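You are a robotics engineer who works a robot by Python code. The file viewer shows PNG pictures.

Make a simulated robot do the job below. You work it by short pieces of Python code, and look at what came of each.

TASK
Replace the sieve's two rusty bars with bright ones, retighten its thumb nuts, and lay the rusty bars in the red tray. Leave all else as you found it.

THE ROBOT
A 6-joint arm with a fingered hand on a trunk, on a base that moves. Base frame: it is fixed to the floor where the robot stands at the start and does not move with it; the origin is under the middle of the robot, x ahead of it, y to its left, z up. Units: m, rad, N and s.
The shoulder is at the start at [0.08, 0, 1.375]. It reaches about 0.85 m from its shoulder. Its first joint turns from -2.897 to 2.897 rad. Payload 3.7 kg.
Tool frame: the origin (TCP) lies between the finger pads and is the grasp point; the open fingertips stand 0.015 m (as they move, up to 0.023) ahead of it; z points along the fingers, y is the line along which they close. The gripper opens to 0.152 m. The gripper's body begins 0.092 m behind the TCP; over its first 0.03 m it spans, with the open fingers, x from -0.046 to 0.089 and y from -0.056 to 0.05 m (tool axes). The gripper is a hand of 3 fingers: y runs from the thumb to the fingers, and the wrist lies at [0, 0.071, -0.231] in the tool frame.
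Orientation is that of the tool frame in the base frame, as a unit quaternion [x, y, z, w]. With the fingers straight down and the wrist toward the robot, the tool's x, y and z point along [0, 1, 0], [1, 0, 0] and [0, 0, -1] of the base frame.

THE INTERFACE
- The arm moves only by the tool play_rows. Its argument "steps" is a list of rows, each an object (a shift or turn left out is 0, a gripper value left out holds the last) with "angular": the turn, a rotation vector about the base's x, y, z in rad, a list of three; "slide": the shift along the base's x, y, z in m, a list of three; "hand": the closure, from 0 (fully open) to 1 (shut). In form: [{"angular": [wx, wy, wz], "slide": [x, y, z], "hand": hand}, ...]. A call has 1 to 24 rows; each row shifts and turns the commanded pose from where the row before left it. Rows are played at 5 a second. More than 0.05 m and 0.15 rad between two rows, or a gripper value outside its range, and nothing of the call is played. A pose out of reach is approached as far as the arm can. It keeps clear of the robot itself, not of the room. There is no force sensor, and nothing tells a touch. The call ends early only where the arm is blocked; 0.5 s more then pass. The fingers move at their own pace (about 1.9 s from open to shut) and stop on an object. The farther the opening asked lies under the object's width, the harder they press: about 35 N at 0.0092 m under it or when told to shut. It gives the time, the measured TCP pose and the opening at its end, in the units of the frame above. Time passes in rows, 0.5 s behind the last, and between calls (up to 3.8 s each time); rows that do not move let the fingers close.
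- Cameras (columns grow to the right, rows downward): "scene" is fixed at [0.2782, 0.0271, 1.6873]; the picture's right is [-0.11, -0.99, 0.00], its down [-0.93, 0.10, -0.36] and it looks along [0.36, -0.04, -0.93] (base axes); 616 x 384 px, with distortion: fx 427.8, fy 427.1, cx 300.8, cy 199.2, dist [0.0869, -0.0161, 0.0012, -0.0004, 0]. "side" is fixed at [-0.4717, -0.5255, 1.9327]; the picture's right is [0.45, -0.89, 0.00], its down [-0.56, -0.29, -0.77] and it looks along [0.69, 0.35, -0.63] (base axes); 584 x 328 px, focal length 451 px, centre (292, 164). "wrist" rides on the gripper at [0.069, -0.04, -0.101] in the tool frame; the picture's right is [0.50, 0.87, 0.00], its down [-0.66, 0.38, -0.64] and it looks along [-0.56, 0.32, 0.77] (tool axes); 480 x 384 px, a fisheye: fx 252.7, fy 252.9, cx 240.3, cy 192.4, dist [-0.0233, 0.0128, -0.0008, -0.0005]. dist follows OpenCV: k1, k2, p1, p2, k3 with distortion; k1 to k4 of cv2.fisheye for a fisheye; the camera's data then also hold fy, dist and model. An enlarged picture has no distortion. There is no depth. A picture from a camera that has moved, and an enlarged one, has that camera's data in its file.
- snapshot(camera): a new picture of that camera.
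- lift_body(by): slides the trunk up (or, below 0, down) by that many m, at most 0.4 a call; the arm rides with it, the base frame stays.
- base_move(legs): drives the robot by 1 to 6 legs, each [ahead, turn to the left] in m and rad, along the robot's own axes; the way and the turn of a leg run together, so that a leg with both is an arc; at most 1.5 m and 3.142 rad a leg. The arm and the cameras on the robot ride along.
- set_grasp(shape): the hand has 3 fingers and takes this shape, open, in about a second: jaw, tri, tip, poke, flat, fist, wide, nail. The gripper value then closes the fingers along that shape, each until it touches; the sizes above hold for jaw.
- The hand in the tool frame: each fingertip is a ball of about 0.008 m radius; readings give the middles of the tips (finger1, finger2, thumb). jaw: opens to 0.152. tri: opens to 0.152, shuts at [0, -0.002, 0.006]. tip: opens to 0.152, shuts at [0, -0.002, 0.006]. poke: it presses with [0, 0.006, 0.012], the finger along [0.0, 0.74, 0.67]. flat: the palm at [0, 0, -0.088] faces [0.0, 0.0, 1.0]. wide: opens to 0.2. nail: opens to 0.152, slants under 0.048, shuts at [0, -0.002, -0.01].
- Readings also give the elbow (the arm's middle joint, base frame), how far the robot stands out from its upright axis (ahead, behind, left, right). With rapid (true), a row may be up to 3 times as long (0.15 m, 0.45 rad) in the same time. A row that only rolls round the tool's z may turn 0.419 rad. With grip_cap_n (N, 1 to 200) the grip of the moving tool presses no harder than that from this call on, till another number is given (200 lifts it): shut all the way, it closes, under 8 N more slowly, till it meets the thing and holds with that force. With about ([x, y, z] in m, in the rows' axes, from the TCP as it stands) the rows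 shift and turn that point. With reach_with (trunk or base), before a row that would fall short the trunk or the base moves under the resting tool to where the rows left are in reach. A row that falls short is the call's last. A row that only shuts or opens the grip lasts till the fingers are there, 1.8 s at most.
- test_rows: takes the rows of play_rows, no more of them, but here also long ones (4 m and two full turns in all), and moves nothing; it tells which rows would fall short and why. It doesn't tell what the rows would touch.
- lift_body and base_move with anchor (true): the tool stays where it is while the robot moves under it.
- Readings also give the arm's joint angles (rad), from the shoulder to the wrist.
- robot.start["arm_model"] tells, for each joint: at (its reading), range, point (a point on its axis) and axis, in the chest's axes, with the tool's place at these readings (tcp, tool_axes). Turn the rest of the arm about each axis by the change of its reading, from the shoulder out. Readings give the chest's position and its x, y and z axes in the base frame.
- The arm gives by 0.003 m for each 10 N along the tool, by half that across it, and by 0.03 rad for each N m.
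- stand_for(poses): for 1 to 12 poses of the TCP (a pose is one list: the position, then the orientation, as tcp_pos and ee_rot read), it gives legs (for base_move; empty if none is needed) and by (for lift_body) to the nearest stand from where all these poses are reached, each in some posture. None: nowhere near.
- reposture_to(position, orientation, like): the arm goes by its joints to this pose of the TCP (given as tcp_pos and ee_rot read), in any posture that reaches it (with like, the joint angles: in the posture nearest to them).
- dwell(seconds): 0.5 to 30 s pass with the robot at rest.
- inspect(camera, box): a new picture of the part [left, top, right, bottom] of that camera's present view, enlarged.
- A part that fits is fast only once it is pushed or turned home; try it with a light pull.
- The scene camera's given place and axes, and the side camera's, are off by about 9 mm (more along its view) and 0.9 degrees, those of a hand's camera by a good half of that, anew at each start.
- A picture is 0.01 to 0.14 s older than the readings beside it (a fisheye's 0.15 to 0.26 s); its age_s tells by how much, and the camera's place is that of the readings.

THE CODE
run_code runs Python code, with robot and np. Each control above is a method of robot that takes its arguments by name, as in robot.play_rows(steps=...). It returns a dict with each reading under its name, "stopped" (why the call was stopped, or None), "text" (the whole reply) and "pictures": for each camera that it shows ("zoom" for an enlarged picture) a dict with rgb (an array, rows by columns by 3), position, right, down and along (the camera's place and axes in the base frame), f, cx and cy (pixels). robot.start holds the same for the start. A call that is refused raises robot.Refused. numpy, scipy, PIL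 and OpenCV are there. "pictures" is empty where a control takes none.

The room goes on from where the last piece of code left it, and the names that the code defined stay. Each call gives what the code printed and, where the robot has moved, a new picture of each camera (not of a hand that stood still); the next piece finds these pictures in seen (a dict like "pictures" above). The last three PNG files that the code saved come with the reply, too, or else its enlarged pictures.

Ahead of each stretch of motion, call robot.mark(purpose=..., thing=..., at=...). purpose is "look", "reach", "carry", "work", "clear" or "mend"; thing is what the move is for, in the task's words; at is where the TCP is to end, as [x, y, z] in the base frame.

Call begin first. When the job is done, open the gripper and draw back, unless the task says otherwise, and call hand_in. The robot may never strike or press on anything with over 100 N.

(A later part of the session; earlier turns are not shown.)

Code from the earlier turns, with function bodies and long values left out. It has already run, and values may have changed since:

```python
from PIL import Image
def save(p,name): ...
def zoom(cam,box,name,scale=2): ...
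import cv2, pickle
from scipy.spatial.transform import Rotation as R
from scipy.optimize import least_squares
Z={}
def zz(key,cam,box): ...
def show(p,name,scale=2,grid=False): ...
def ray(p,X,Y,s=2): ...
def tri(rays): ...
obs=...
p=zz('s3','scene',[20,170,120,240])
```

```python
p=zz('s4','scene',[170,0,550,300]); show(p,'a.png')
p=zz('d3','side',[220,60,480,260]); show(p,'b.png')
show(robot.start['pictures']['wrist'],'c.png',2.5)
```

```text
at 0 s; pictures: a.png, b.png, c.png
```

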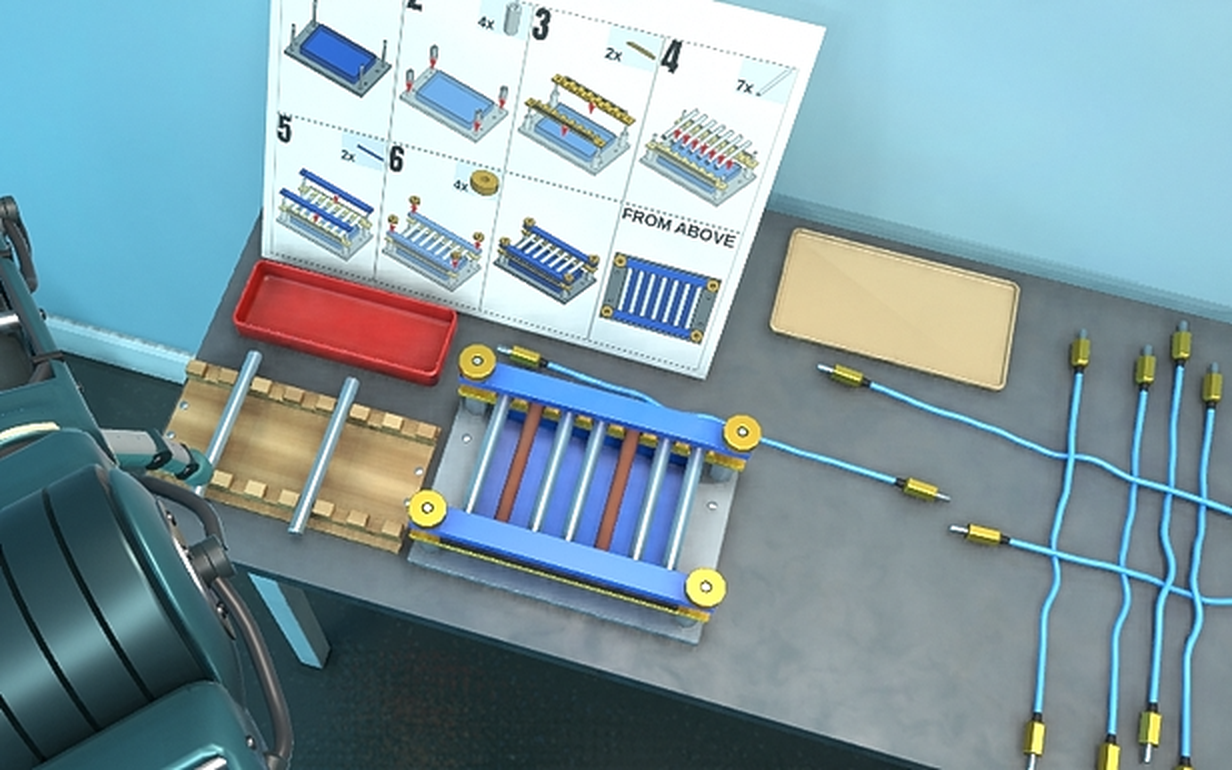

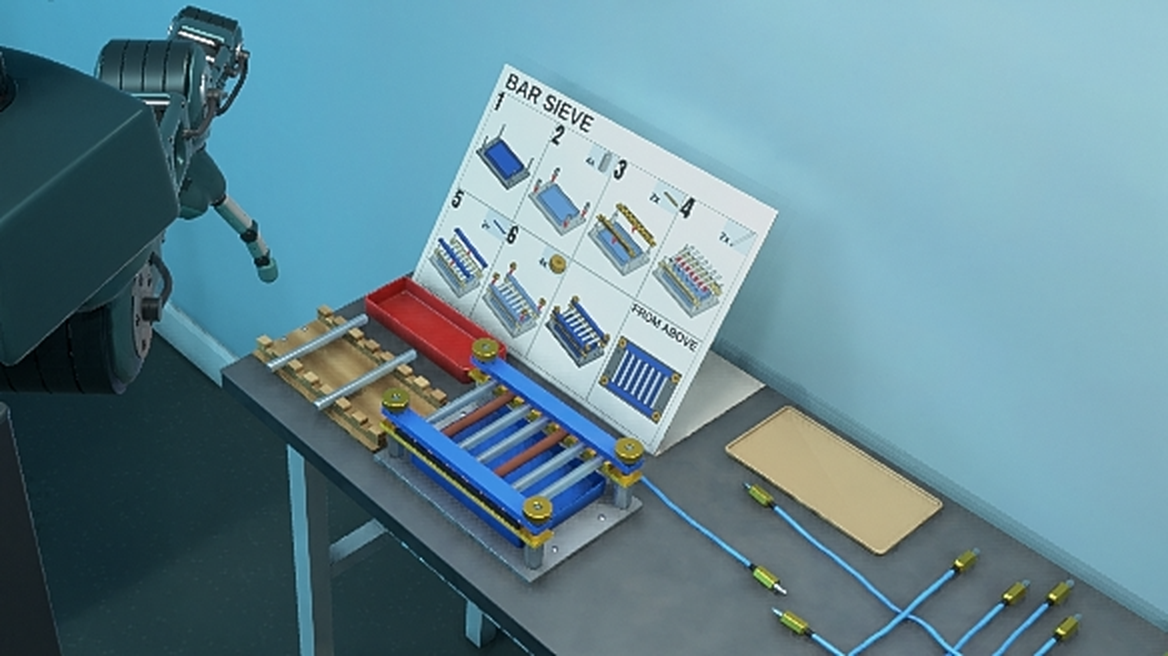

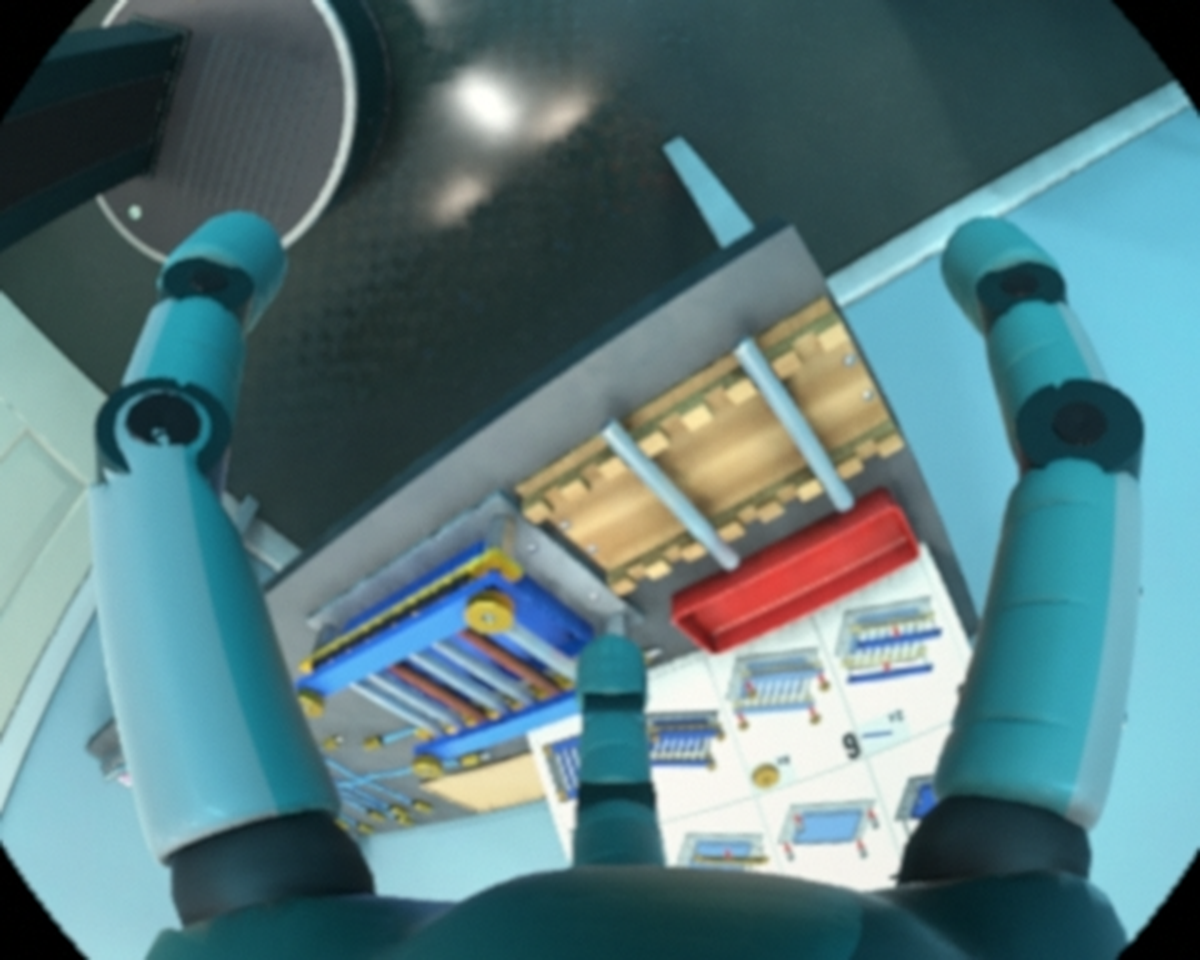

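```python
AM=robot.start['arm_model']
q0=np.array(AM['at']); RNG=np.array(AM['range']); PT=np.array(AM['point']); AX=np.array(AM['axis'])
T0p=np.array(AM['tcp']); T0R=np.array(AM['tool_axes']).T
T0R=R.from_matrix(T0R).as_matrix()
JI=[0,1,3,4,5,6]
def fk(q,full=False):
    Rm=np.eye(3);t=np.zeros(3);pts=[]
    for i in JI:
        pts.append(Rm@PT[i]+t)
        Ri=R.from_rotvec(AX[i]/np.linalg.norm(AX[i])*(q[i]-q0[i])).as_matrix()
        t=t+Rm@(PT[i]-Ri@PT[i]);Rm=Rm@Ri
    if full: return Rm@T0p+t,Rm@T0R,pts
    return Rm@T0p+t,Rm@T0R
def Rdown(psi):
    # psi = heading of tool y in base frame
    y=np.array([np.cos(psi),np.sin(psi),0]);z=np.array([0,0,-1.]);return np.column_stack([np.cross(y,z),y,z])
def ik(p,Rm,qi):
    def f(x):
        q=np.zeros(7);q[JI]=x;a,b=fk(q)
        return np.r_[a-p,0.2*R.from_matrix(b@Rm.T).as_rotvec()]
    s=least_squares(f,np.array(qi)[JI],xtol=1e-6,ftol=1e-8)
    q=np.zeros(7);q[JI]=s.x;return q,np.linalg.norm(s.fun)
for r in (0.30,0.34,0.37,0.385,0.40):
    print('r',r)
    q=np.array([0,0.7,0,0.5,0,-1.9,0])
    for psi in np.radians([0,30,60,90,120,150,170]):
        q,e=ik(np.array([0.08+r,0,0.885-1.479]),Rdown(psi),q)
        print('  ',round(np.degrees(psi)),q,round(e,4),'OK' if np.all(q>=RNG[:,0])&np.all(q<=RNG[:,1])&(e<1e-3) else 'x')
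def onz(p,X,Y,z,s=2):
    o,d=ray(p,X,Y,s);return o+d*(z-o[2])/d[2]
for n,xy in dict(sheetBR=(705,379),sheetBL=(263,256),edge1=(235,563),edge2=(1040,768),beige1=(770,330),beige2=(1003,390),beige3=(1020,283),beige4=(795,228),plug1=(950,497),plug2=(950,528),plug3=(1030,768),red1=(235,325),red2=(437,385),red3=(457,312),red4=(258,260)).items():
    print(n,onz(Z['s4'],*xy,0.79))
print(tri([ray(Z['s4'],825,28),ray(Z['d3'],778,212)]),tri([ray(Z['s4'],705,379),ray(Z['d3'],655,455)]))
```

```text
r 0.3
   0 [-0.0005  0.2226  0.      1.3354  0.0003 -2.2564  0.0006] 0.0 x
   30 [-0.098   0.1978  0.      1.3702 -0.333  -2.1937 -0.5333] 0.0 x
   60 [-0.181   0.1289  0.      1.4627 -0.5742 -2.0179 -1.006 ] 0.0 x
   90 [-0.2319  0.0302  0.      1.5847 -0.6896 -1.7533 -1.4203] 0.0 OK
   120 [-0.2279 -0.0774  0.      1.7035 -0.6706 -1.4256 -1.835 ] 0.0 OK
   150 [-0.1477 -0.1655  0.      1.7895 -0.4676 -1.0907 -2.3658] 0.0 OK
   170 [-0.054  -0.1966  0.      1.8175 -0.1808 -0.9436 -2.8584] 0.0 OK
r 0.34
   0 [-0.0004  0.3593  0.      1.1296  0.0003 -2.1872  0.0005] 0.0 x
   30 [-0.0883  0.3309  0.      1.1742 -0.3258 -2.1311 -0.5199] 0.0 x
   60 [-0.1621  0.2542  0.      1.2899 -0.5698 -1.9676 -0.9952] 0.0 OK
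   90 [-0.2054  0.1486  0.      1.4368 -0.6891 -1.7137 -1.422 ] 0.0 OK
   120 [-0.1988  0.0378  0.      1.5759 -0.6668 -1.3979 -1.8503] 0.0 OK
   150 [-0.1268 -0.05    0.      1.6748 -0.4565 -1.0821 -2.3874] 0.0 OK
   170 [-0.046  -0.0803  0.      1.7068 -0.174  -0.9476 -2.8693] 0.0 OK
r 0.37
   0 [-0.0004  0.4779  0.      0.9318  0.0002 -2.108   0.0005] 0.0 x
   30 [-0.0822  0.4441  0.      0.9899 -0.3167 -2.0617 -0.5005] 0.0 x
   60 [-0.1503  0.3567  0.      1.1336 -0.5631 -1.9159 -0.975 ] 0.0 OK
   90 [-0.1892  0.2423  0.      1.3071 -0.6878 -1.6755 -1.4115] 0.0 OK
   120 [-0.1814  0.1268  0.      1.4654 -0.6661 -1.3704 -1.8508] 0.0 OK
   150 [-0.1146  0.0379  0.      1.5759 -0.4526 -1.0669 -2.3943] 0.0 OK
   170 [-0.0415  0.0077  0.      1.6111 -0.1715 -0.9393 -2.8732] 0.0 OK
r 0.385
   0 [-0.0004  0.548   0.      0.8063  0.0002 -2.0525  0.0004] 0.0 x
   30 [-0.0794  0.509   0.      0.8767 -0.3109 -2.015  -0.4868] 0.0 x
   60 [-0.145   0.4126  0.      1.0428 -0.5588 -1.8836 -0.96  ] 0.0 OK
   90 [-0.182   0.2916  0.      1.2343 -0.6872 -1.6529 -1.4022] 0.0 OK
   120 [-0.1738  0.1727  0.      1.4046 -0.6667 -1.3539 -1.8475] 0.0 OK
   150 [-0.1093  0.0826  0.      1.5217 -0.452  -1.0561 -2.395 ] 0.0 OK
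   170 [-0.0395  0.0523  0.      1.5589 -0.1709 -0.9314 -2.874 ] 0.0 OK
r 0.4
   0 [-0.0004  0.6342  0.      0.6427  0.0002 -1.9752  0.0004] 0.0 OK
   30 [-0.0768  0.5847  0.      0.7377 -0.3041 -1.9539 -0.4684] 0.0 OK
   60 [-0.1401  0.4734  0.      0.9394 -0.5539 -1.8448 -0.9409] 0.0 OK
   90 [-0.1753  0.3432  0.      1.1549 -0.6867 -1.6271 -1.3896] 0.0 OK
   120 [-0.1668  0.2198  0.      1.3394 -0.668  -1.3353 -1.8416] 0.0 OK
   150 [-0.1045  0.1281  0.      1.464  -0.4525 -1.043  -2.3938] 0.0 OK
   170 [-0.0377  0.0975  0.      1.5033 -0.1709 -0.9209 -2.874 ] 0.0 OK
sheetBR [ 0.7266 -0.2363  0.79  ]
sheetBL [0.9005 0.157  0.79  ]
edge1 [0.5958 0.1929 0.79  ]
edge2 [ 0.3561 -0.4375  0.79  ]
beige1 [ 0.7703 -0.3052  0.79  ]
beige2 [ 0.687  -0.5018  0.79  ]
beige3 [ 0.795  -0.5491  0.79  ]
beige4 [ 0.8779 -0.3519  0.79  ]
plug1 [ 0.5903 -0.427   0.79  ]
plug2 [ 0.5622 -0.4195  0.79  ]
plug3 [ 0.357  -0.4296  0.79  ]
red1 [0.8281 0.1857 0.79  ]
red2 [0.7463 0.0059 0.79  ]
red3 [ 0.8201 -0.0199  0.79  ]
red4 [0.8966 0.1619 0.79  ]
(array([ 0.8757, -0.3017,  1.0457]), [np.float64(0.00224571196872308), np.float64(0.0022457119687232163)]) (array([ 0.7337, -0.2411,  0.7802]), [np.float64(0.0025743146151898763), np.float64(0.002574314615189882)])
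at 0 s; pictures: none, as the robot has not moved
```

```python
for zs in (1.479,1.46,1.44,1.42,1.40):
    out=[]
    for r in np.arange(0.39,0.47,0.01):
        q,e=ik(np.array([0.08+r,0,0.885-zs]),Rdown(0),np.array([0,0.7,0,0.6,0,-1.9,0]))
        out.append(f"{r:.2f}:({q[3]:.2f},{q[5]:.2f}){'*' if e<5e-4 and q[3]>0.035 and q[5]>-2.007 else ' '}")
    print(zs,' '.join(out))
p=zz('w2','wrist',[220,90,400,270]); show(p,'a.png')
p=zz('d4','side',[240,140,340,215]); show(p,'b.png')
p=zz('s5','scene',[170,90,310,225]); show(p,'c.png')
```

```text
1.479 0.39:(0.76,-2.03)  0.40:(0.64,-1.98)* 0.41:(0.48,-1.89)* 0.42:(0.24,-1.75)  0.43:(0.24,-1.74)  0.44:(0.24,-1.73)  0.45:(0.24,-1.71)  0.46:(0.24,-1.70) 
1.46 0.39:(0.89,-2.13)  0.40:(0.80,-2.09)  0.41:(0.69,-2.04)  0.42:(0.55,-1.97)* 0.43:(0.24,-1.80)* 0.44:(0.24,-1.78)  0.45:(0.24,-1.77)  0.46:(0.24,-1.76) 
1.44 0.39:(1.00,-2.23)  0.40:(0.93,-2.19)  0.41:(0.84,-2.15)  0.42:(0.74,-2.10)  0.43:(0.61,-2.04)  0.44:(0.40,-1.93)* 0.45:(0.24,-1.83)  0.46:(0.24,-1.81) 
1.42 0.39:(1.10,-2.31)  0.40:(1.03,-2.28)  0.41:(0.95,-2.25)  0.42:(0.87,-2.21)  0.43:(0.77,-2.16)  0.44:(0.64,-2.10)  0.45:(0.46,-2.00)* 0.46:(0.24,-1.87) 
1.4 0.39:(1.18,-2.39)  0.40:(1.12,-2.36)  0.41:(1.05,-2.33)  0.42:(0.97,-2.29)  0.43:(0.88,-2.25)  0.44:(0.79,-2.21)  0.45:(0.66,-2.15)  0.46:(0.49,-2.06)
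at 0 s; pictures: a.png, b.png, c.png
```

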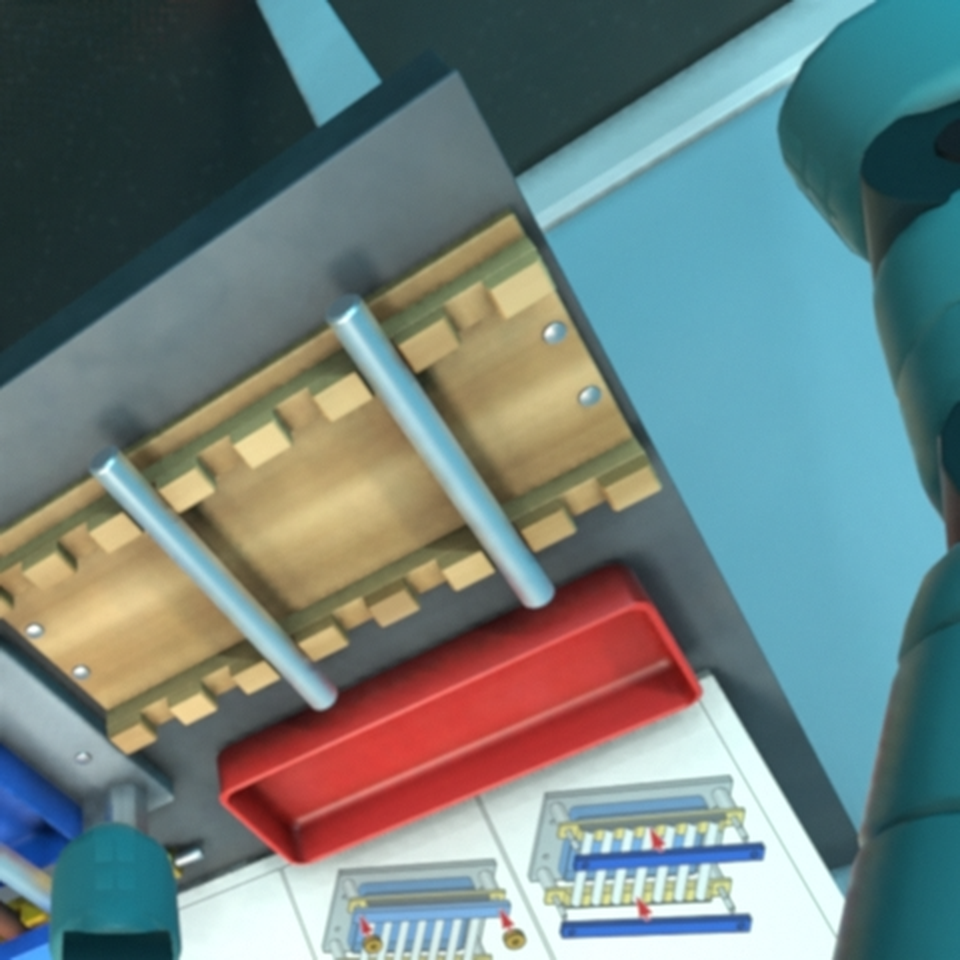

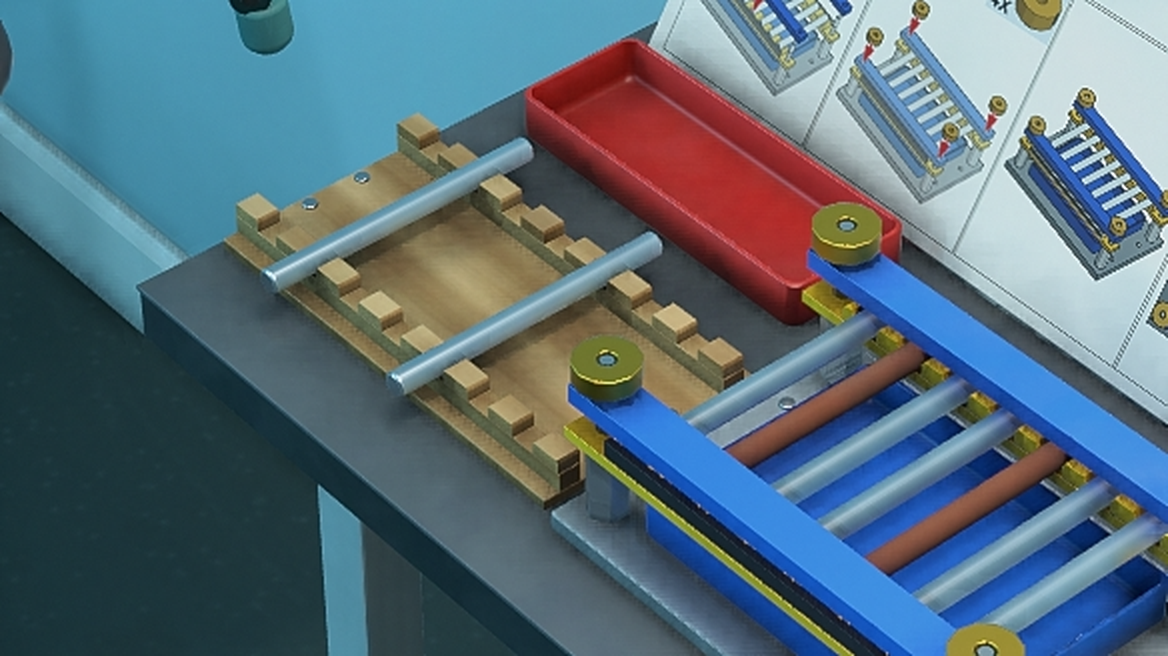

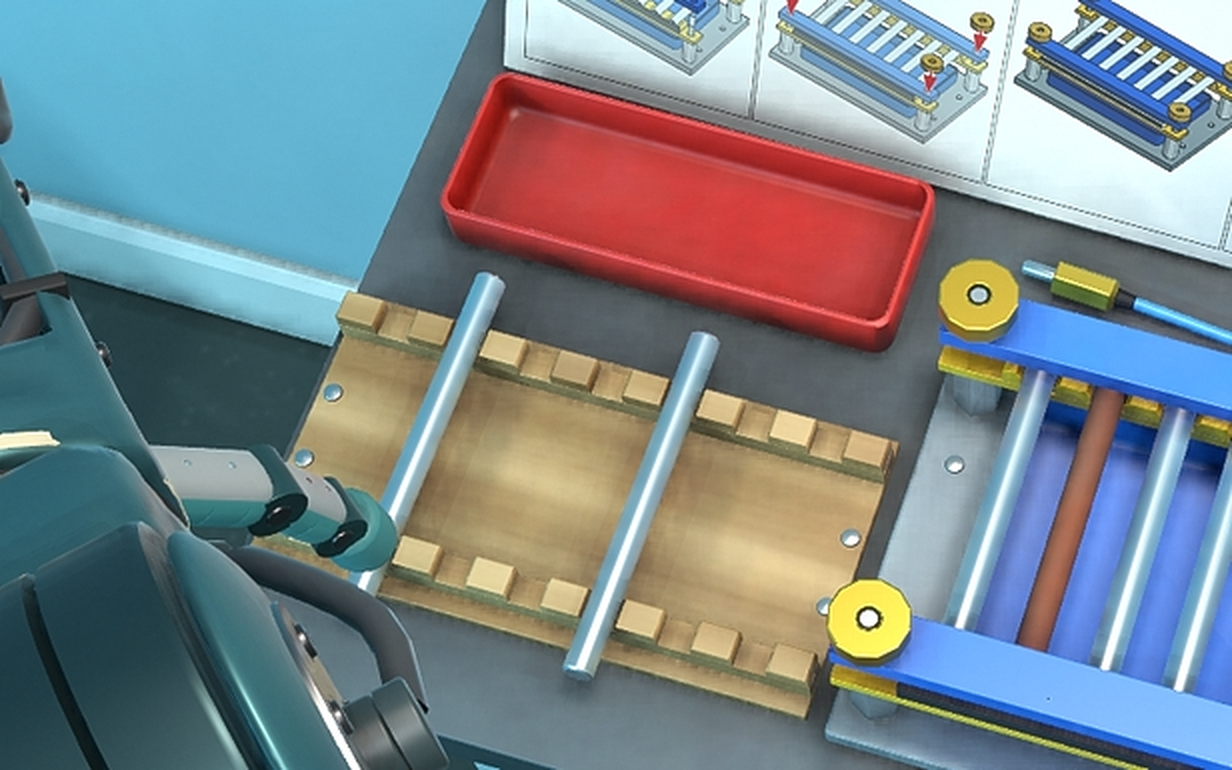

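```python
LAST={k:v for k,v in robot.start.items() if k not in('pictures','text','arm_model')}
FULL=dict(robot.start['pictures'])
VIEW=[0]
def zz(key,cam,box):
    r=robot.inspect(camera=cam,box=[int(round(b)) for b in box]); p=dict(r['pictures']['zoom']); p['cam']=cam; p['read']=dict(LAST); p['view']=VIEW[0]; Z[key]=p; return p
for k in Z: Z[k]['view']=0; Z[k]['read']=dict(LAST)
def camR(p): return R.from_matrix(np.column_stack([p['right'],p['down'],p['along']])).as_matrix()
DEL={c:np.zeros(6) for c in('scene','side','wrist')}
CAMN={'scene':'scene','side':'side','wrist':'wrist'}
def campose(p,cam=None,D=None):
    cam=cam or p['cam']; d=(D or DEL)[cam]; Rc=camR(p)
    return np.array(p['position'])+Rc@d[:3], Rc@R.from_rotvec(d[3:]).as_matrix()
def proj(p,P,cam=None):
    o,Rc=campose(p,cam); x=(np.atleast_2d(P)-o)@Rc
    xn=x[:,:2]/x[:,2:3]
    if p.get('model')=='fisheye':
        rr=np.linalg.norm(x[:,:2],axis=1); th=np.arctan2(rr,x[:,2]); k=p['dist']
        td=th*(1+k[0]*th**2+k[1]*th**4+k[2]*th**6+k[3]*th**8); xn=x[:,:2]*(td/np.maximum(rr,1e-9))[:,None]
    elif p.get('model')=='radial':
        k=p['dist'];r2=(xn**2).sum(1);a=1+k[0]*r2+k[1]*r2**2
        xn=np.column_stack([xn[:,0]*a+2*k[2]*xn[:,0]*xn[:,1]+k[3]*(r2+2*xn[:,0]**2),xn[:,1]*a+k[2]*(r2+2*xn[:,1]**2)+2*k[3]*xn[:,0]*xn[:,1]])
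    return np.column_stack([p['cx']+p['f']*xn[:,0],p['cy']+p.get('fy',p['f'])*xn[:,1]])
def ray(p,X,Y,s=2):
    o,Rc=campose(p); d=Rc@np.array([(X/s-p['cx'])/p['f'],(Y/s-p['cy'])/p['f'],1]); return o,d/np.linalg.norm(d)
def zat(key,cam,P,mag=6):
    F=FULL[cam]; u,v=proj(F,P,cam)[0]; H,W=F['rgb'].shape[:2]; w=W/mag/2;h=H/mag/2
    u=min(max(u,w),W-w);v=min(max(v,h),H-h)
    return zz(key,cam,[u-w,v-h,u+w,v+h])
PTS={'NL':[0.5976,0.0184,0.8782],'NR':[0.5103,-0.1844,0.8824],'FL':[0.725,-0.033,0.878],'FR':[0.6349,-0.2359,0.8819]}
ims=[]
for c in('scene','side'):
  for n in PTS:
    p=zat(f'{c}0{n}',c,PTS[n]); a=np.asarray(p['rgb']); H,W=a.shape[:2]
    print(c,n,a.shape,p['f'])
    ims.append(np.asarray(Image.fromarray(a[H//2-100:H//2+100,W//2-100:W//2+100].astype(np.uint8)).resize((400,400),Image.LANCZOS)))
Image.fromarray(np.vstack([np.hstack(ims[:4]),np.hstack(ims[4:])])).save('a.png')
zat('scene0mid','scene',[0.617,-0.108,0.86],5); show(Z['scene0mid'],'b.png')
zat('scene0rack','scene',[0.70,0.13,0.8],5); 
```

```text
scene NL (385, 616, 3) 2562.5
scene NR (385, 616, 3) 2573.6
scene FL (385, 616, 3) 2562.5
scene FR (385, 616, 3) 2576.9
side NL (328, 584, 3) 2687.1
side NR (328, 584, 3) 2685.1
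side FL (328, 584, 3) 2687.1
side FR (328, 584, 3) 2712.8
at 0 s; pictures: a.png, b.png
```

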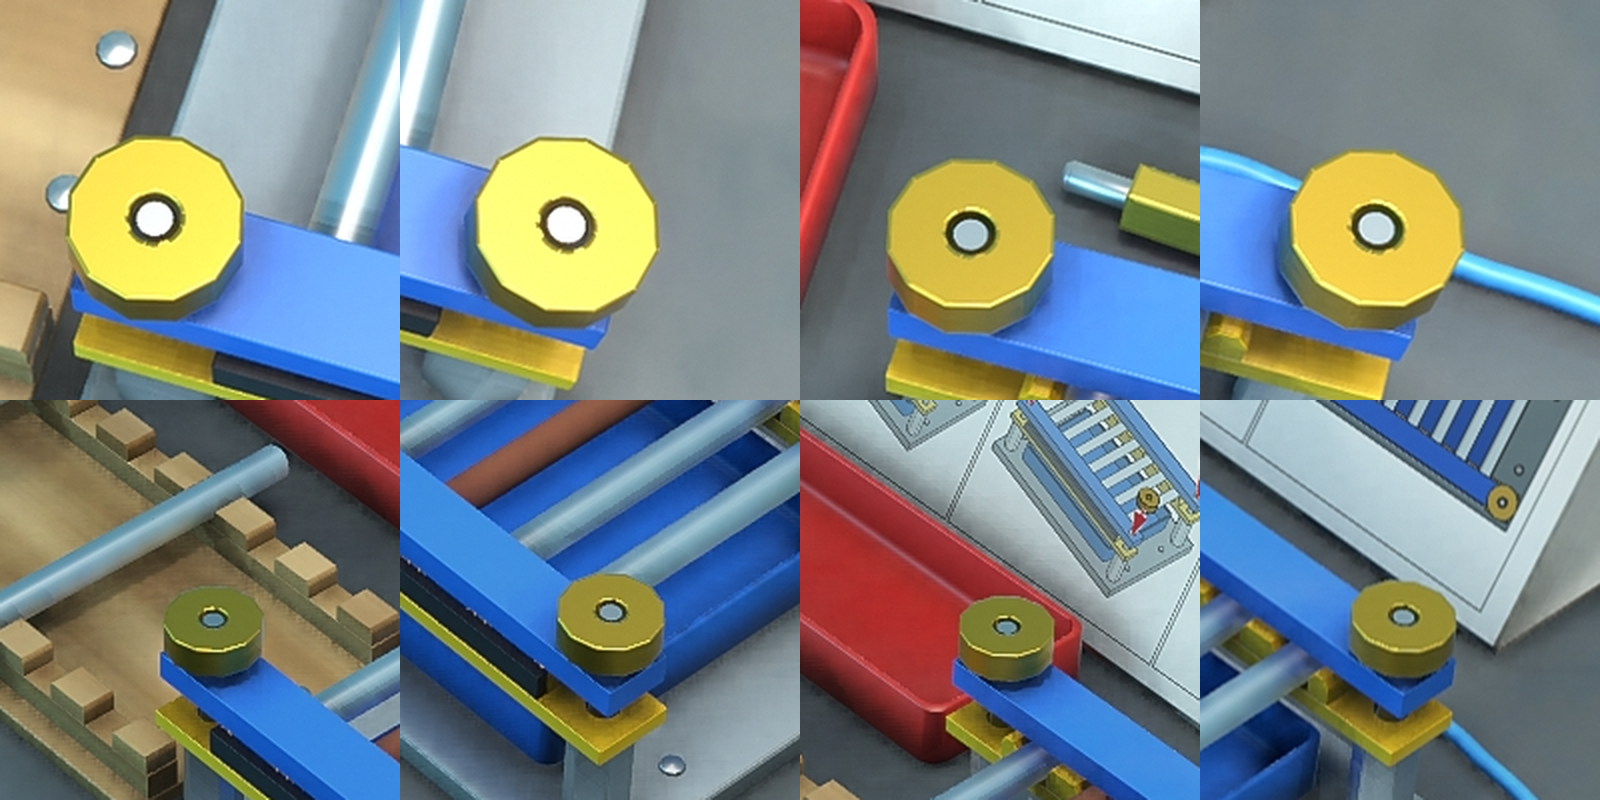

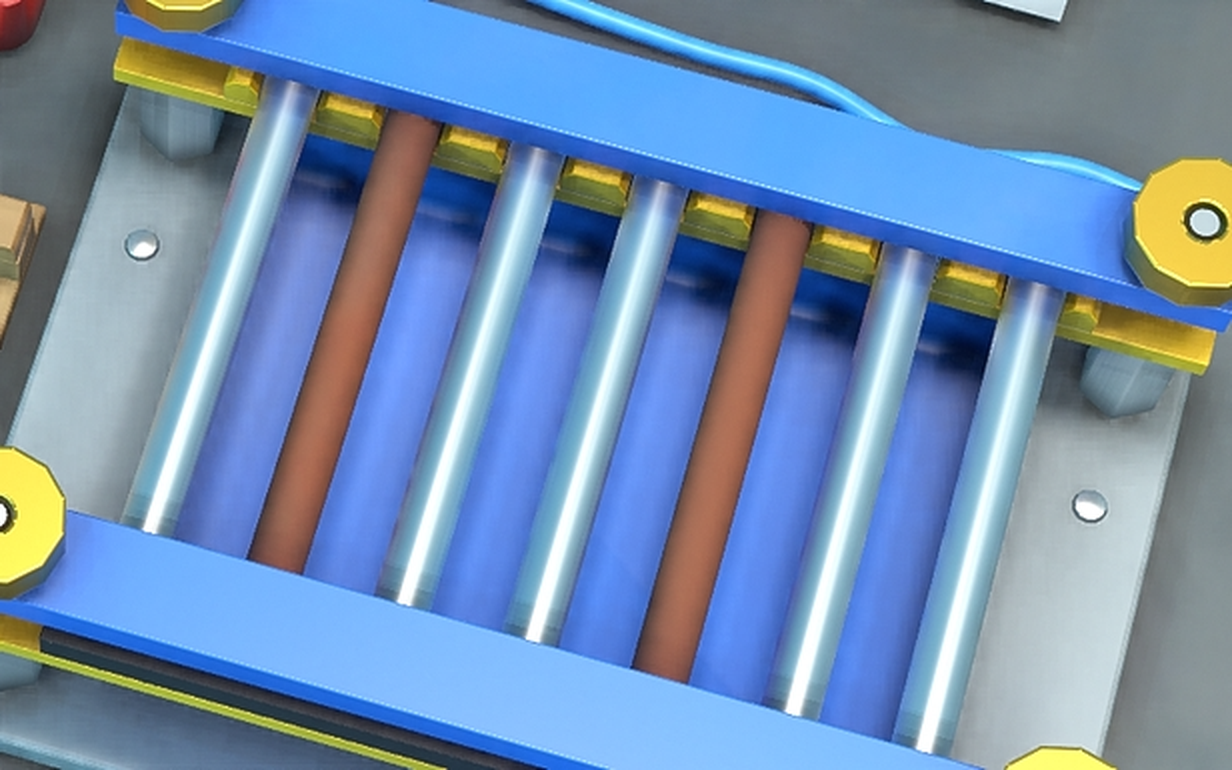

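```python
from scipy import ndimage as ndi
def refine(p,X,Y,rad,s=2,sign=-1):
    # fit an ellipse to the strongest radial edge round (X,Y); rad in zoom px; returns centre at scale s
    a=np.asarray(p['rgb']).astype(float); g=ndi.gaussian_filter(a[...,2],0.6)
    c=np.array([X/s,Y/s])
    for it in range(3):
        P=[]
        for t in np.linspace(0,2*np.pi,48,endpoint=False):
            rr=np.arange(0.4*rad,1.5*rad,0.1); d=np.array([np.cos(t),np.sin(t)])
            v=ndi.map_coordinates(g,[c[1]-.5+rr*d[1],c[0]-.5+rr*d[0]],order=3,prefilter=False)
            dv=np.gradient(v)*sign; P.append(c+rr[np.argmax(dv)]*d)
        P=np.array(P,np.float32); e=cv2.fitEllipse(P); c=np.array(e[0])
    return c*s,e[1]
OBS=[]  # (key, name, X, Y, sigma px at scale 2)
man={'scene':dict(NL=(154,218),NR=(168,225),FL=(170,235),FR=(177,228)),'side':dict(NL=(213,220),NR=(210,211),FL=(207,227),FR=(203,217))}
for c in man:
    for n,(x,y) in man[c].items():
        p=Z[f'{c}0{n}'];H,W=p['rgb'].shape[:2]
        X=x+2*(W//2-100);Y=y+2*(H//2-100)
        cc,ax=refine(p,X,Y,9 if c=='scene' else 4.5)
        print(c,n,cc-(X,Y),ax); OBS.append((f'{c}0{n}',n,*cc,1.0))
for n,o in obs.items():
    for k,xy in o.items():
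        if n in man['scene'] and k!='w1': continue
        OBS.append((k,n,*xy,1.2))
OBS+=[('w2','rack3',555,332,1.5),('w2','rack4',589,396,1.5),('d4','rack3',309,204,1.5),('d4','rack4',361,177,1.5),('s5','rack3',303,458,1.5),('s5','rack4',333,392,1.5),
('d1','scrNR',694,535,1.5),('w1','scrNL',649,278,1.5),('d4','scrFL',786,403,1.5),('scene0mid','scrFL',142,244,1.5),('scene0mid','scrFR',1089,506,1.5),
('w2','tcorner',457,70,2),('d4','tcorner',137,287,2),('s4','sheetTR',825,28,1.5),('d3','sheetTR',778,212,1.5),
('s4','sn1',621,262,1.5),('d3','sn1',622,345,1.5),('s1','sn3',875,43,1.5),('d1','sn3',908,254,1.5),('w1','sn3',670,664,2),('d1','sn4',949,174,1.5),('w1','sn4',695,762,2),('s4','sn4',712,286,1.5)]
# sieve model
SP=dict(cx=0.617,cy=-0.108,th=np.radians(-23.3),a=0.068,b=0.111,z=0.88)
def SV(u,v,z=None,S=None):
    S=S or SP; c,s=np.cos(S['th']),np.sin(S['th'])
    return np.array([S['cx']+c*u-s*v,S['cy']+s*u+c*v,S['z'] if z is None else z])
SG=dict(NL=(-1,1),NR=(-1,-1),FL=(1,1),FR=(1,-1))
def stud(n,S=None):
    S=S or SP; return SV(SG[n][0]*S['a'],SG[n][1]*S['b'],None,S)
FREE={}; VD={}
EXTRA=[]
def bundle(verbose=True,sp=0.0005,sr=0.0015):
    global SP
    cnt={}
    for o in OBS: cnt.setdefault(o[1],set()).add((Z[o[0]]['cam'],Z[o[0]]['view'] if Z[o[0]]['cam']!='side' else 0))
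    names=[n for n in cnt if n not in SG and len(cnt[n])>1]
    use=[o for o in OBS if o[1] in SG or o[1] in names]
    for n in names:
        if n not in FREE: FREE[n]=tri([ray(Z[o[0]],o[2],o[3]) for o in use if o[1]==n])[0]
    views=sorted({(Z[o[0]]['cam'],Z[o[0]]['view']) for o in use if Z[o[0]]['cam']!='side'})
    ks=list(SP); x0=np.r_[DEL['scene'],DEL['side'],DEL['wrist'],[SP[k] for k in ks],np.concatenate([FREE[n] for n in names]),np.zeros(6*len(views))]
    keys=sorted({o[0] for o in use}); Rn={k:camR(Z[k]) for k in keys}
    def unpack(x):
        D=dict(scene=x[:6],side=x[6:12],wrist=x[12:18]);S=dict(zip(ks,x[18:24]))
        P={n:x[24+3*i:27+3*i] for i,n in enumerate(names)};P.update({n:stud(n,S) for n in SG})
        V={v:x[24+3*len(names)+6*i:][:6] for i,v in enumerate(views)};return D,S,P,V
    def f(x):
        D,S,P,V=unpack(x);res=[];cp={};cache={}
        for k in keys:
            p=Z[k];vk=(p['cam'],p['view'])
            if vk not in cache:
                d=D[p['cam']]+V.get(vk,0)
                cache[vk]=(p['position']+Rn[k]@d[:3],Rn[k]@cv2.Rodrigues(d[3:])[0])
            cp[k]=cache[vk]
        for k,n,X,Y,s in use:
            p=Z[k];o,Rc=cp[k];y=(P[n]-o)@Rc
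            res+= [((p['cx']+p['f']*y[0]/y[2])*2-X)/s,((p['cy']+p['f']*y[1]/y[2])*2-Y)/s]
        for c,(a,b) in dict(scene=(0.006,0.010),side=(0.006,0.010),wrist=(0.0035,0.006)).items():
            res+=list(D[c][:3]/a)+list(D[c][3:]/b)
        for v in views: res+=list(V[v][:3]/sp)+list(V[v][3:]/(sr if v[0]=='wrist' else sr/2))
        for e in EXTRA: res+=list(np.atleast_1d(e(D,S,P)))
        return np.array(res)
    s=least_squares(f,x0,x_scale=0.001,loss='soft_l1',f_scale=2.0,max_nfev=30)
    D,S,P,V=unpack(s.x);DEL.update(D);SP=dict(S);FREE.update({n:P[n] for n in names});VD.update(V)
    cov=np.linalg.pinv(s.jac.T@s.jac);sd=np.sqrt(np.diag(cov))
    if verbose:
        for c in D: print(c,D[c])
        print({k:round(float(v),4) for k,v in S.items()},'sd',sd[18:24],'wrist sd',sd[12:18])
        r=s.fun[:2*len(use)].reshape(-1,2);print('rms',np.sqrt((r**2).mean()))
        for o,e in zip(use,r):
            if np.abs(e).max()>2.5: print('  big',o[:2],e)
    return s
s=bundle()
for n in FREE: print(n,FREE[n])
```

```text
scene NL [0.8368 0.8263] (17.137205123901367, 18.24457359313965)
scene NR [-1.4612 -0.2164] (17.735239028930664, 19.454912185668945)
scene FL [ 0.7816 -0.3528] (15.365164756774902, 17.355344772338867)
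scene FR [-0.4167  0.2844] (15.87263298034668, 18.265159606933594)
side NL [ 0.4594 -0.2172] (6.194308280944824, 10.240335464477539)
side NR [1.0256 1.225 ] (7.77607536315918, 11.189996719360352)
side FL [0.0204 0.9061] (6.564233303070068, 9.392989158630371)
side FR [ 0.7354 -0.075 ] (6.798434257507324, 10.63739013671875)
scene [-0.0004 -0.0057  0.0064  0.0004 -0.0042 -0.0074]
side [-0.0038 -0.0019 -0.0031  0.0097 -0.0065 -0.0005]
wrist [-0.0016 -0.     -0.      0.0022  0.002   0.0043]
{'cx': 0.6152, 'cy': -0.0966, 'th': -0.3933, 'a': 0.0663, 'b': 0.1086, 'z': 0.8921} sd [0.0039 0.0033 0.0041 0.0004 0.0005 0.0039] wrist sd [0.0033 0.0032 0.0031 0.003  0.0039 0.0036]
rms 0.2316214252851016
scrFL [ 0.6892 -0.0096  0.8102]
scrFR [ 0.606  -0.2101  0.8103]
rack1 [0.6637 0.0337 0.8062]
rack2 [0.6358 0.0457 0.8061]
rack3 [0.7186 0.2459 0.8068]
rack4 [0.7462 0.2341 0.8071]
tcorner [0.6402 0.2902 0.7985]
sheetTR [ 0.8666 -0.2858  1.0655]
sn1 [ 0.806  -0.1528  0.8805]
sn3 [ 0.7523 -0.216   0.84  ]
sn4 [ 0.7749 -0.2256  0.882 ]
at 0 s; pictures: none, as the robot has not moved
```

```python
LOG=[]
def upd(r):
    LAST.update({k:v for k,v in r.items() if k not in('pictures','text')})
    VIEW[0]+=1
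    for c,p in (r.get('pictures') or {}).items():
        if c in DEL: FULL[c]=p
    LOG.append(dict(LAST))
    if r.get('stopped'): print('STOPPED',r['stopped'])
    return r
def snap(*cams):
    for c in cams or ('scene','wrist'):
        FULL[c]=robot.snapshot(camera=c)['pictures'][c]
def yaw_of(q):
    y=R.from_quat(q).as_matrix()[:,1]; return np.arctan2(y[1],y[0])
def st():
    Rm=R.from_quat(LAST['ee_rot']).as_matrix()
    print('t',LAST['time'],'tcp',LAST['tcp_pos'],'yaw',round(np.degrees(yaw_of(LAST['ee_rot'])),1),'z',Rm[:,2],'w',LAST['gripper_width'],'\n  tips',LAST['fingertips'],'q',LAST['joint angles'],'chest',LAST['chest position'])
robot.mark(purpose='reach',thing='near right thumb nut',at=[float(x) for x in stud('NR')+[0,0,0.004]])
r=upd(robot.lift_body(by=0.10)); st()
r=upd(robot.base_move(legs=[[0.052,0]])); print(r['text'])
```

```text
t 1.7 tcp [0.545, 0.2504, 1.1165] yaw 0.2 z [ 0.0014 -0.0014 -1.    ] w 0.1518 
  tips [[0.0722, 0.0419, 0.0068], [-0.0729, 0.0428, 0.0066], [-0.0005, -0.0845, 0.0057]] q [-0.438, 1.335, 0.0, 0.045, 0.305, -2.011, 0.478] chest [0.0002, 0.0, 1.4746]
time: 3.3
tcp_pos: [0.5995, 0.2502, 1.1156]
ee_rot: [0.707, 0.707, -0.001, -0.002]
gripper_width: 0.1518
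shape: jaw
fingertips: [[0.0722, 0.0419, 0.0068], [-0.0729, 0.0428, 0.0066], [-0.0005, -0.0845, 0.0057]]
joint angles: [-0.438, 1.337, 0.0, 0.042, 0.305, -2.011, 0.478]
elbow: [0.4401, 0.1424, 1.4295]
trunk travel left (down, up): [-0.837, 0.003]
robot x, y, heading: [0.0497, 0.001, 0.001]
stands out: [0.679, 0.268, 0.346, 0.304]
chest position: [0.056, 0.0005, 1.4763]
chest axes: [[1.0, -0.0017, -0.0034], [0.0017, 1.0, -0.0003], [0.0034, 0.0003, 1.0]]
at 3 s; pictures: scene, wrist, side
```

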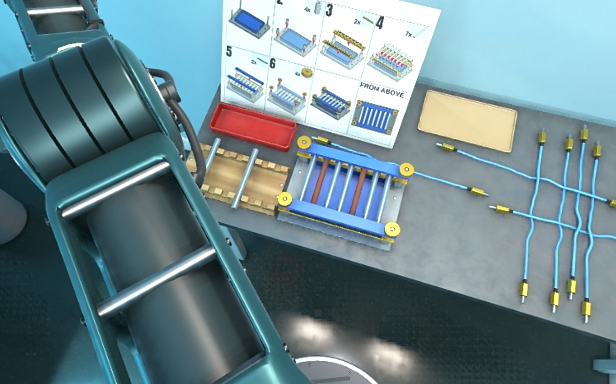

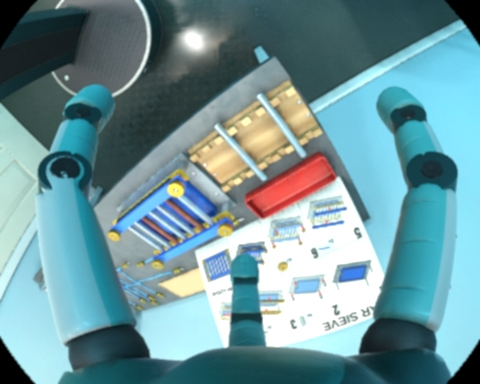

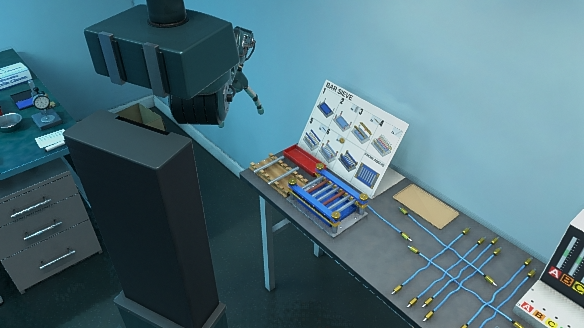

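```python
from PIL import ImageDraw
def PT3(n): return stud(n) if n in SG else FREE[n]
CAND={}
def cands(names,cam='wrist',mag=6,name='a.png',half=60):
    CAND.clear(); ims=[]
    for n in names:
        P=PT3(n); F=FULL[cam]; u,v=proj(F,P,cam)[0]; H,W=F['rgb'].shape[:2]
        o,Rc=campose(F,cam)
        if not(15<u<W-15 and 15<v<H-15) or (P-o)@Rc[:,2]<0.02: continue
        key=f'{cam}{VIEW[0]}{n}'; p=zat(key,cam,P,mag)
        u,v=proj(p,P)[0]; o,Rc=campose(p); dist=(P-o)@Rc[:,2]
        rad=p['f']*0.003/dist
        try: cc,ax=refine(p,2*u,2*v,rad*1.1)
        except Exception as e: cc,ax=np.array([2*u,2*v]),(0,0)
        h=int(max(half*0.6,rad*5)); x0=int(u)-h;y0=int(v)-h; k=300/(2*h)
        im=Image.fromarray(np.asarray(p['rgb']).astype(np.uint8)).crop((x0,y0,x0+2*h,y0+2*h)).resize((300,300),Image.LANCZOS)
        d=ImageDraw.Draw(im)
        for (a,b),col in (((u,v),'red'),(cc/2,'lime')):
            a=(a-x0)*k;b=(b-y0)*k; d.line([a-4,b,a+4,b],fill=col);d.line([a,b-4,a,b+4],fill=col)
        d.text((3,3),n,fill='white'); ims.append(np.asarray(im)); CAND[n]=(key,cc,x0,y0,k,p['f'],dist)
        print(n,'off mm',(cc/2-(u,v))/p['f']*dist*1000,'ax mm',np.array(ax)/p['f']*dist*1000,'green at',(cc/2-(x0,y0))*k)
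    while len(ims)%4: ims.append(np.zeros((300,300,3),np.uint8))
    Image.fromarray(np.vstack([np.hstack(ims[i:i+4]) for i in range(0,len(ims),4)])).save(name)
def accept(*names,**man):
    for n in names: key,cc,x0,y0,k,f,dist=CAND[n]; OBS.append((key,n,*cc,2*f/253*0.25))
    for n,(a,b) in man.items(): key,cc,x0,y0,k,f,dist=CAND[n]; OBS.append((key,n,2*(x0+a/k),2*(y0+b/k),2*f/253*0.3))
r=robot.snapshot(camera='wrist'); print(r['text'][:600]); FULL['wrist']=r['pictures']['wrist']; print(FULL['wrist']['position'],seen['wrist']['position'])
cands(['NL','NR','FL','FR','scrFL','rack1','rack2','rack3','rack4','sn1','sn3','sn4'])
```

```text
taken
[0.5605 0.3203 1.2158] [0.5605 0.3203 1.2158]
NL off mm [ 1.406  -1.4961] ax mm [5.5627 7.2352] green at [165.9494 137.2203]
NR off mm [ 3.4271 -2.2402] ax mm [5.6165 6.207 ] green at [182.8583 132.1084]
FL off mm [0.6298 1.5424] ax mm [6.5179 8.4397] green at [157.7656 168.5257]
FR off mm [ 3.0101 -2.466 ] ax mm [5.0999 7.6817] green at [177.9082 130.1644]
scrFL off mm [-0.1724 -1.7116] ax mm [6.3149 9.2963] green at [151.3197 134.6813]
rack1 off mm [ 2.7567 -2.5029] ax mm [5.5668 6.6396] green at [181.0494 127.9614]
rack2 off mm [ 2.2874 -1.4234] ax mm [6.1332 8.1937] green at [173.4832 138.7822]
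rack3 off mm [ 2.2515 -1.8699] ax mm [6.3714 7.2966] green at [175.1638 131.6145]
rack4 off mm [ 2.4321 -2.2317] ax mm [6.2309 7.0866] green at [177.0245 130.5785]
sn1 off mm [-4.1167 -0.0921] ax mm [5.7478 9.1424] green at [111.3691 150.6732]
sn3 off mm [-1.8757  0.7093] ax mm [ 3.0657 12.072 ] green at [134.4982 157.9522]
sn4 off mm [-2.0447  0.0619] ax mm [ 3.131  10.9313] green at [132.6827 153.3862]
at 3 s; pictures: a.png
```

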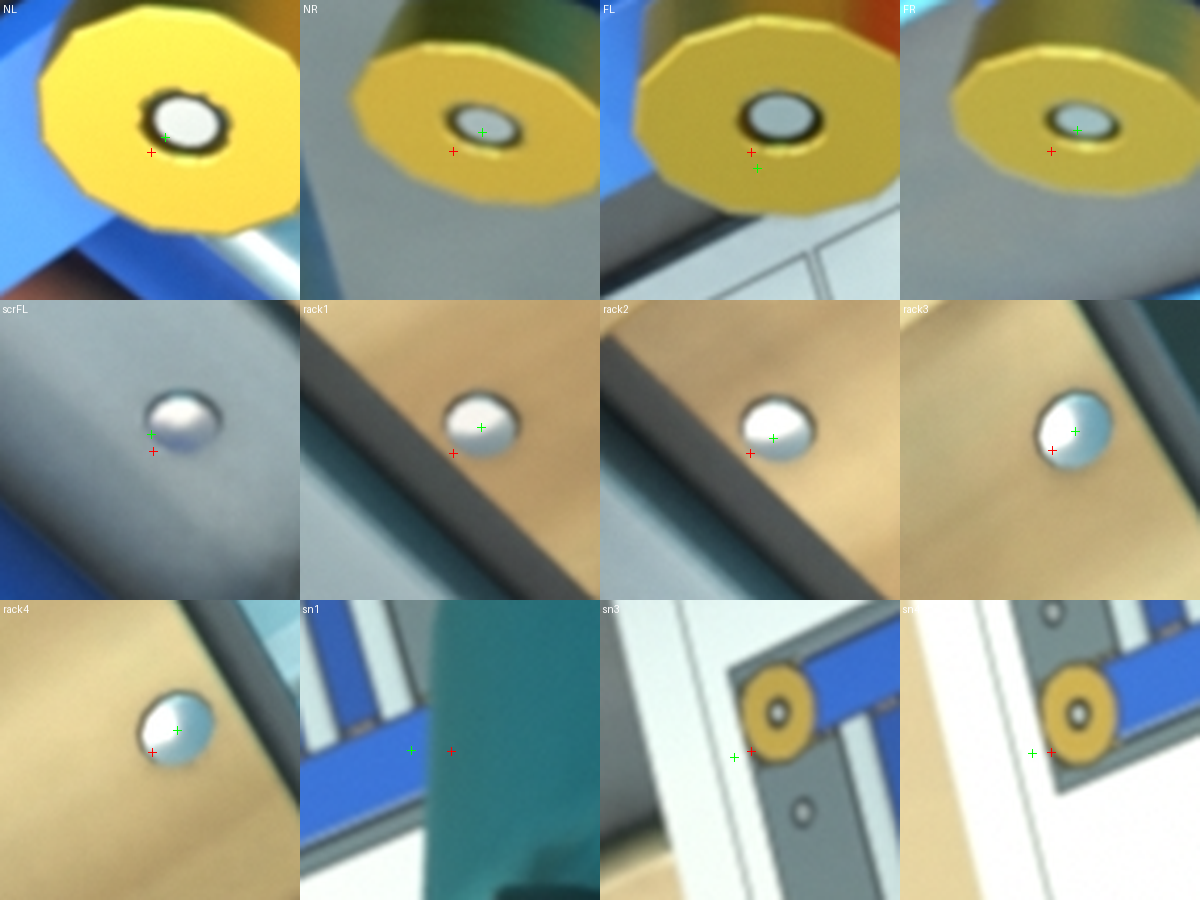

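```python
accept(NL=(187,122),NR=(186,125),FL=(180,117),FR=(184,120),scrFL=(183,122),rack1=(182,126),rack2=(178,129),rack3=(174,129),rack4=(176,128),sn3=(178,112),sn4=(179,113))
import inspect as _i
src_ok=True
# scene camera is room-fixed: one view only
for k in Z:
    if Z[k]['cam']=='scene': Z[k]['view']=0
_zz=zz
def zz(key,cam,box):
    p=_zz(key,cam,box)
    if cam!='wrist': p['view']=0
    return p
s=bundle(sp=0.0006,sr=0.003); print(VD)
CMD=dict(p=np.array(LAST['tcp_pos']),R=R.from_quat(LAST['ee_rot']).as_matrix(),psi=yaw_of(LAST['ee_rot']),h=0.0)
def shoulder(): return np.array(LAST['chest position'])+np.array(LAST['chest axes'][0])*0.08
def bearing(P): d=np.array(P)-shoulder(); return np.arctan2(d[1],d[0])
def radius(P): d=np.array(P)-shoulder(); return np.hypot(d[0],d[1])
def H(w): return float(np.clip(1-w/0.152,0,1))
def mkrows(poses):
    # poses: list of (p,psi,hand) ; tool straight down
    rows=[];p=CMD['p'].copy();Rm=CMD['R'].copy()
    for P,psi,h in poses:
        Rn=Rdown(psi); w=R.from_matrix(Rn@Rm.T).as_rotvec()
        row=dict(slide=[float(x) for x in np.array(P)-p],angular=[float(x) for x in w])
        if h is not None: row['hand']=float(h)
        rows.append(row);p=np.array(P,float);Rm=Rn
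    return rows
def ikcheck(poses,verbose=False):
    q=np.array(LAST['joint angles'],float); c=np.array(LAST['chest position']); A=np.array(LAST['chest axes']).T; bad=0
    for i,(P,psi,h) in enumerate(poses):
        q[3]=max(q[3],0.45)
        q,e=ik(A.T@(np.array(P)-c),A.T@Rdown(psi),q)
        ok=np.all(q>=RNG[:,0])&np.all(q<=RNG[:,1])&(e<5e-4)
        if verbose or not ok: print(i,np.array(P),round(np.degrees(psi)),q,round(e,4),'' if ok else 'BAD')
        bad+=not ok
    return bad
def ease(n):
    t=np.arange(1,n+1)/n; v=np.minimum(1,np.minimum(np.arange(1,n+1),np.arange(n,0,-1))/2.5); return np.cumsum(v)/v.sum()
NRp=stud('NR'); print(NRp,radius(NRp),np.degrees(bearing(NRp)))
p0=CMD['p'];p1=np.array([0.545,-0.075,0.985]);psi1=np.radians(-115)
n=16; poses=[]
for t in ease(n):
    poses.append((p0+(p1-p0)*t+np.array([0.035,0,0])*4*t*(1-t)*0, CMD['psi']+(psi1-CMD['psi'])*t,H(0.152-0.06*t)))
ikcheck(poses,True)
print(robot.test_rows(steps=mkrows(poses))['text'])
```

```text
scene [-0.001  -0.0062  0.0071 -0.0002 -0.0043 -0.0072]
side [-0.0035 -0.0017 -0.0019  0.0098 -0.007  -0.    ]
wrist [-0.0023  0.0002 -0.0004  0.0008  0.0014  0.0039]
{'cx': 0.6155, 'cy': -0.0959, 'th': -0.3933, 'a': 0.0663, 'b': 0.1086, 'z': 0.8916} sd [0.0038 0.0032 0.004  0.0003 0.0005 0.0038] wrist sd [0.0034 0.0031 0.0031 0.003  0.0038 0.0036]
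rms 0.2940042777272739
{('scene', 0): array([-0.    , -0.0001,  0.0001, -0.    , -0.0001, -0.0002]), ('wrist', 0): array([ 0.0003, -0.0002,  0.0004,  0.0025,  0.0024,  0.0008]), ('wrist', 2): array([-0.0003,  0.0002, -0.0004, -0.0023, -0.002 ,  0.0002])}
[ 0.5126 -0.1709  0.8916] 0.4137011132341347 -24.448960996355797
0 [0.598  0.2412 1.112 ] -3 [-0.4202  1.0949  0.      0.5844  0.395  -2.2775  0.6397] 0.0 BAD
1 [0.595  0.2231 1.1047] -10 [-0.3814  1.0003  0.      0.7636  0.4748 -2.3239  0.7751] 0.0 BAD
2 [0.5912 0.2005 1.0956] -18 [-0.3314  0.9102  0.      0.9216  0.5593 -2.3397  0.9261] 0.0 BAD
3 [0.5874 0.1779 1.0866] -26 [-0.2799  0.8342  0.      1.0454  0.6279 -2.3319  1.0601] 0.0 BAD
4 [0.5836 0.1553 1.0775] -34 [-0.2268  0.7668  0.      1.1477  0.681  -2.3097  1.1779] 0.0 BAD
5 [0.5798 0.1328 1.0684] -42 [-0.1724  0.7055  0.      1.2344  0.72   -2.2776  1.281 ] 0.0 BAD
6 [0.576  0.1102 1.0594] -50 [-0.1168  0.6492  0.      1.3082  0.7467 -2.2383  1.3711] 0.0 BAD
7 [0.5723 0.0876 1.0503] -57 [-0.0602  0.5971  0.      1.3711  0.7631 -2.1935  1.4502] 0.0 BAD
8 [0.5685 0.065  1.0412] -65 [-0.0029  0.549   0.      1.4239  0.771  -2.1443  1.5202] 0.0 BAD
9 [0.5647 0.0424 1.0322] -73 [ 0.0549  0.5047  0.      1.4676  0.7721 -2.0914  1.5829] 0.0 BAD
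10 [0.5609 0.0199 1.0231] -81 [ 0.1129  0.4641  0.      1.5026  0.7679 -2.0351  1.6398] 0.0 BAD
11 [ 0.5571 -0.0027  1.014 ] -89 [ 0.1706  0.4274  0.      1.5293  0.7594 -1.9756  1.6925] 0.0 
12 [ 0.5533 -0.0253  1.005 ] -97 [ 0.2278  0.3945  0.      1.5481  0.7475 -1.9131  1.7423] 0.0 
13 [ 0.5495 -0.0479  0.9959] -105 [ 0.2839  0.3657  0.      1.5594  0.733  -1.8476  1.7904] 0.0 
14 [ 0.5465 -0.066   0.9886] -112 [ 0.3278  0.3456  0.      1.563   0.7198 -1.7931  1.8284] 0.0 
15 [ 0.545 -0.075  0.985] -115 [ 0.3493  0.3366  0.      1.5631  0.7127 -1.7651  1.8474] 0.0 
would fall short: row 1, 2, 3, 4, 5, 6, 7, 8, 9, 10, 11, 12, 13, 14, 15, 16 (row 1: joint 3, 5 at its end (1 is at the shoulder); short by 0.008 m and 0.035 rad; another posture of the arm reaches the last pose; with reach_with the robot looks for a place from which the rows are in reach)
fingertips at the last pose, as now bent (base frame): [[0.59, -0.145, 0.98], [0.457, -0.083, 0.98], [0.577, 0.0, 0.979]]
at 3 s; pictures: scene, wrist, side
```

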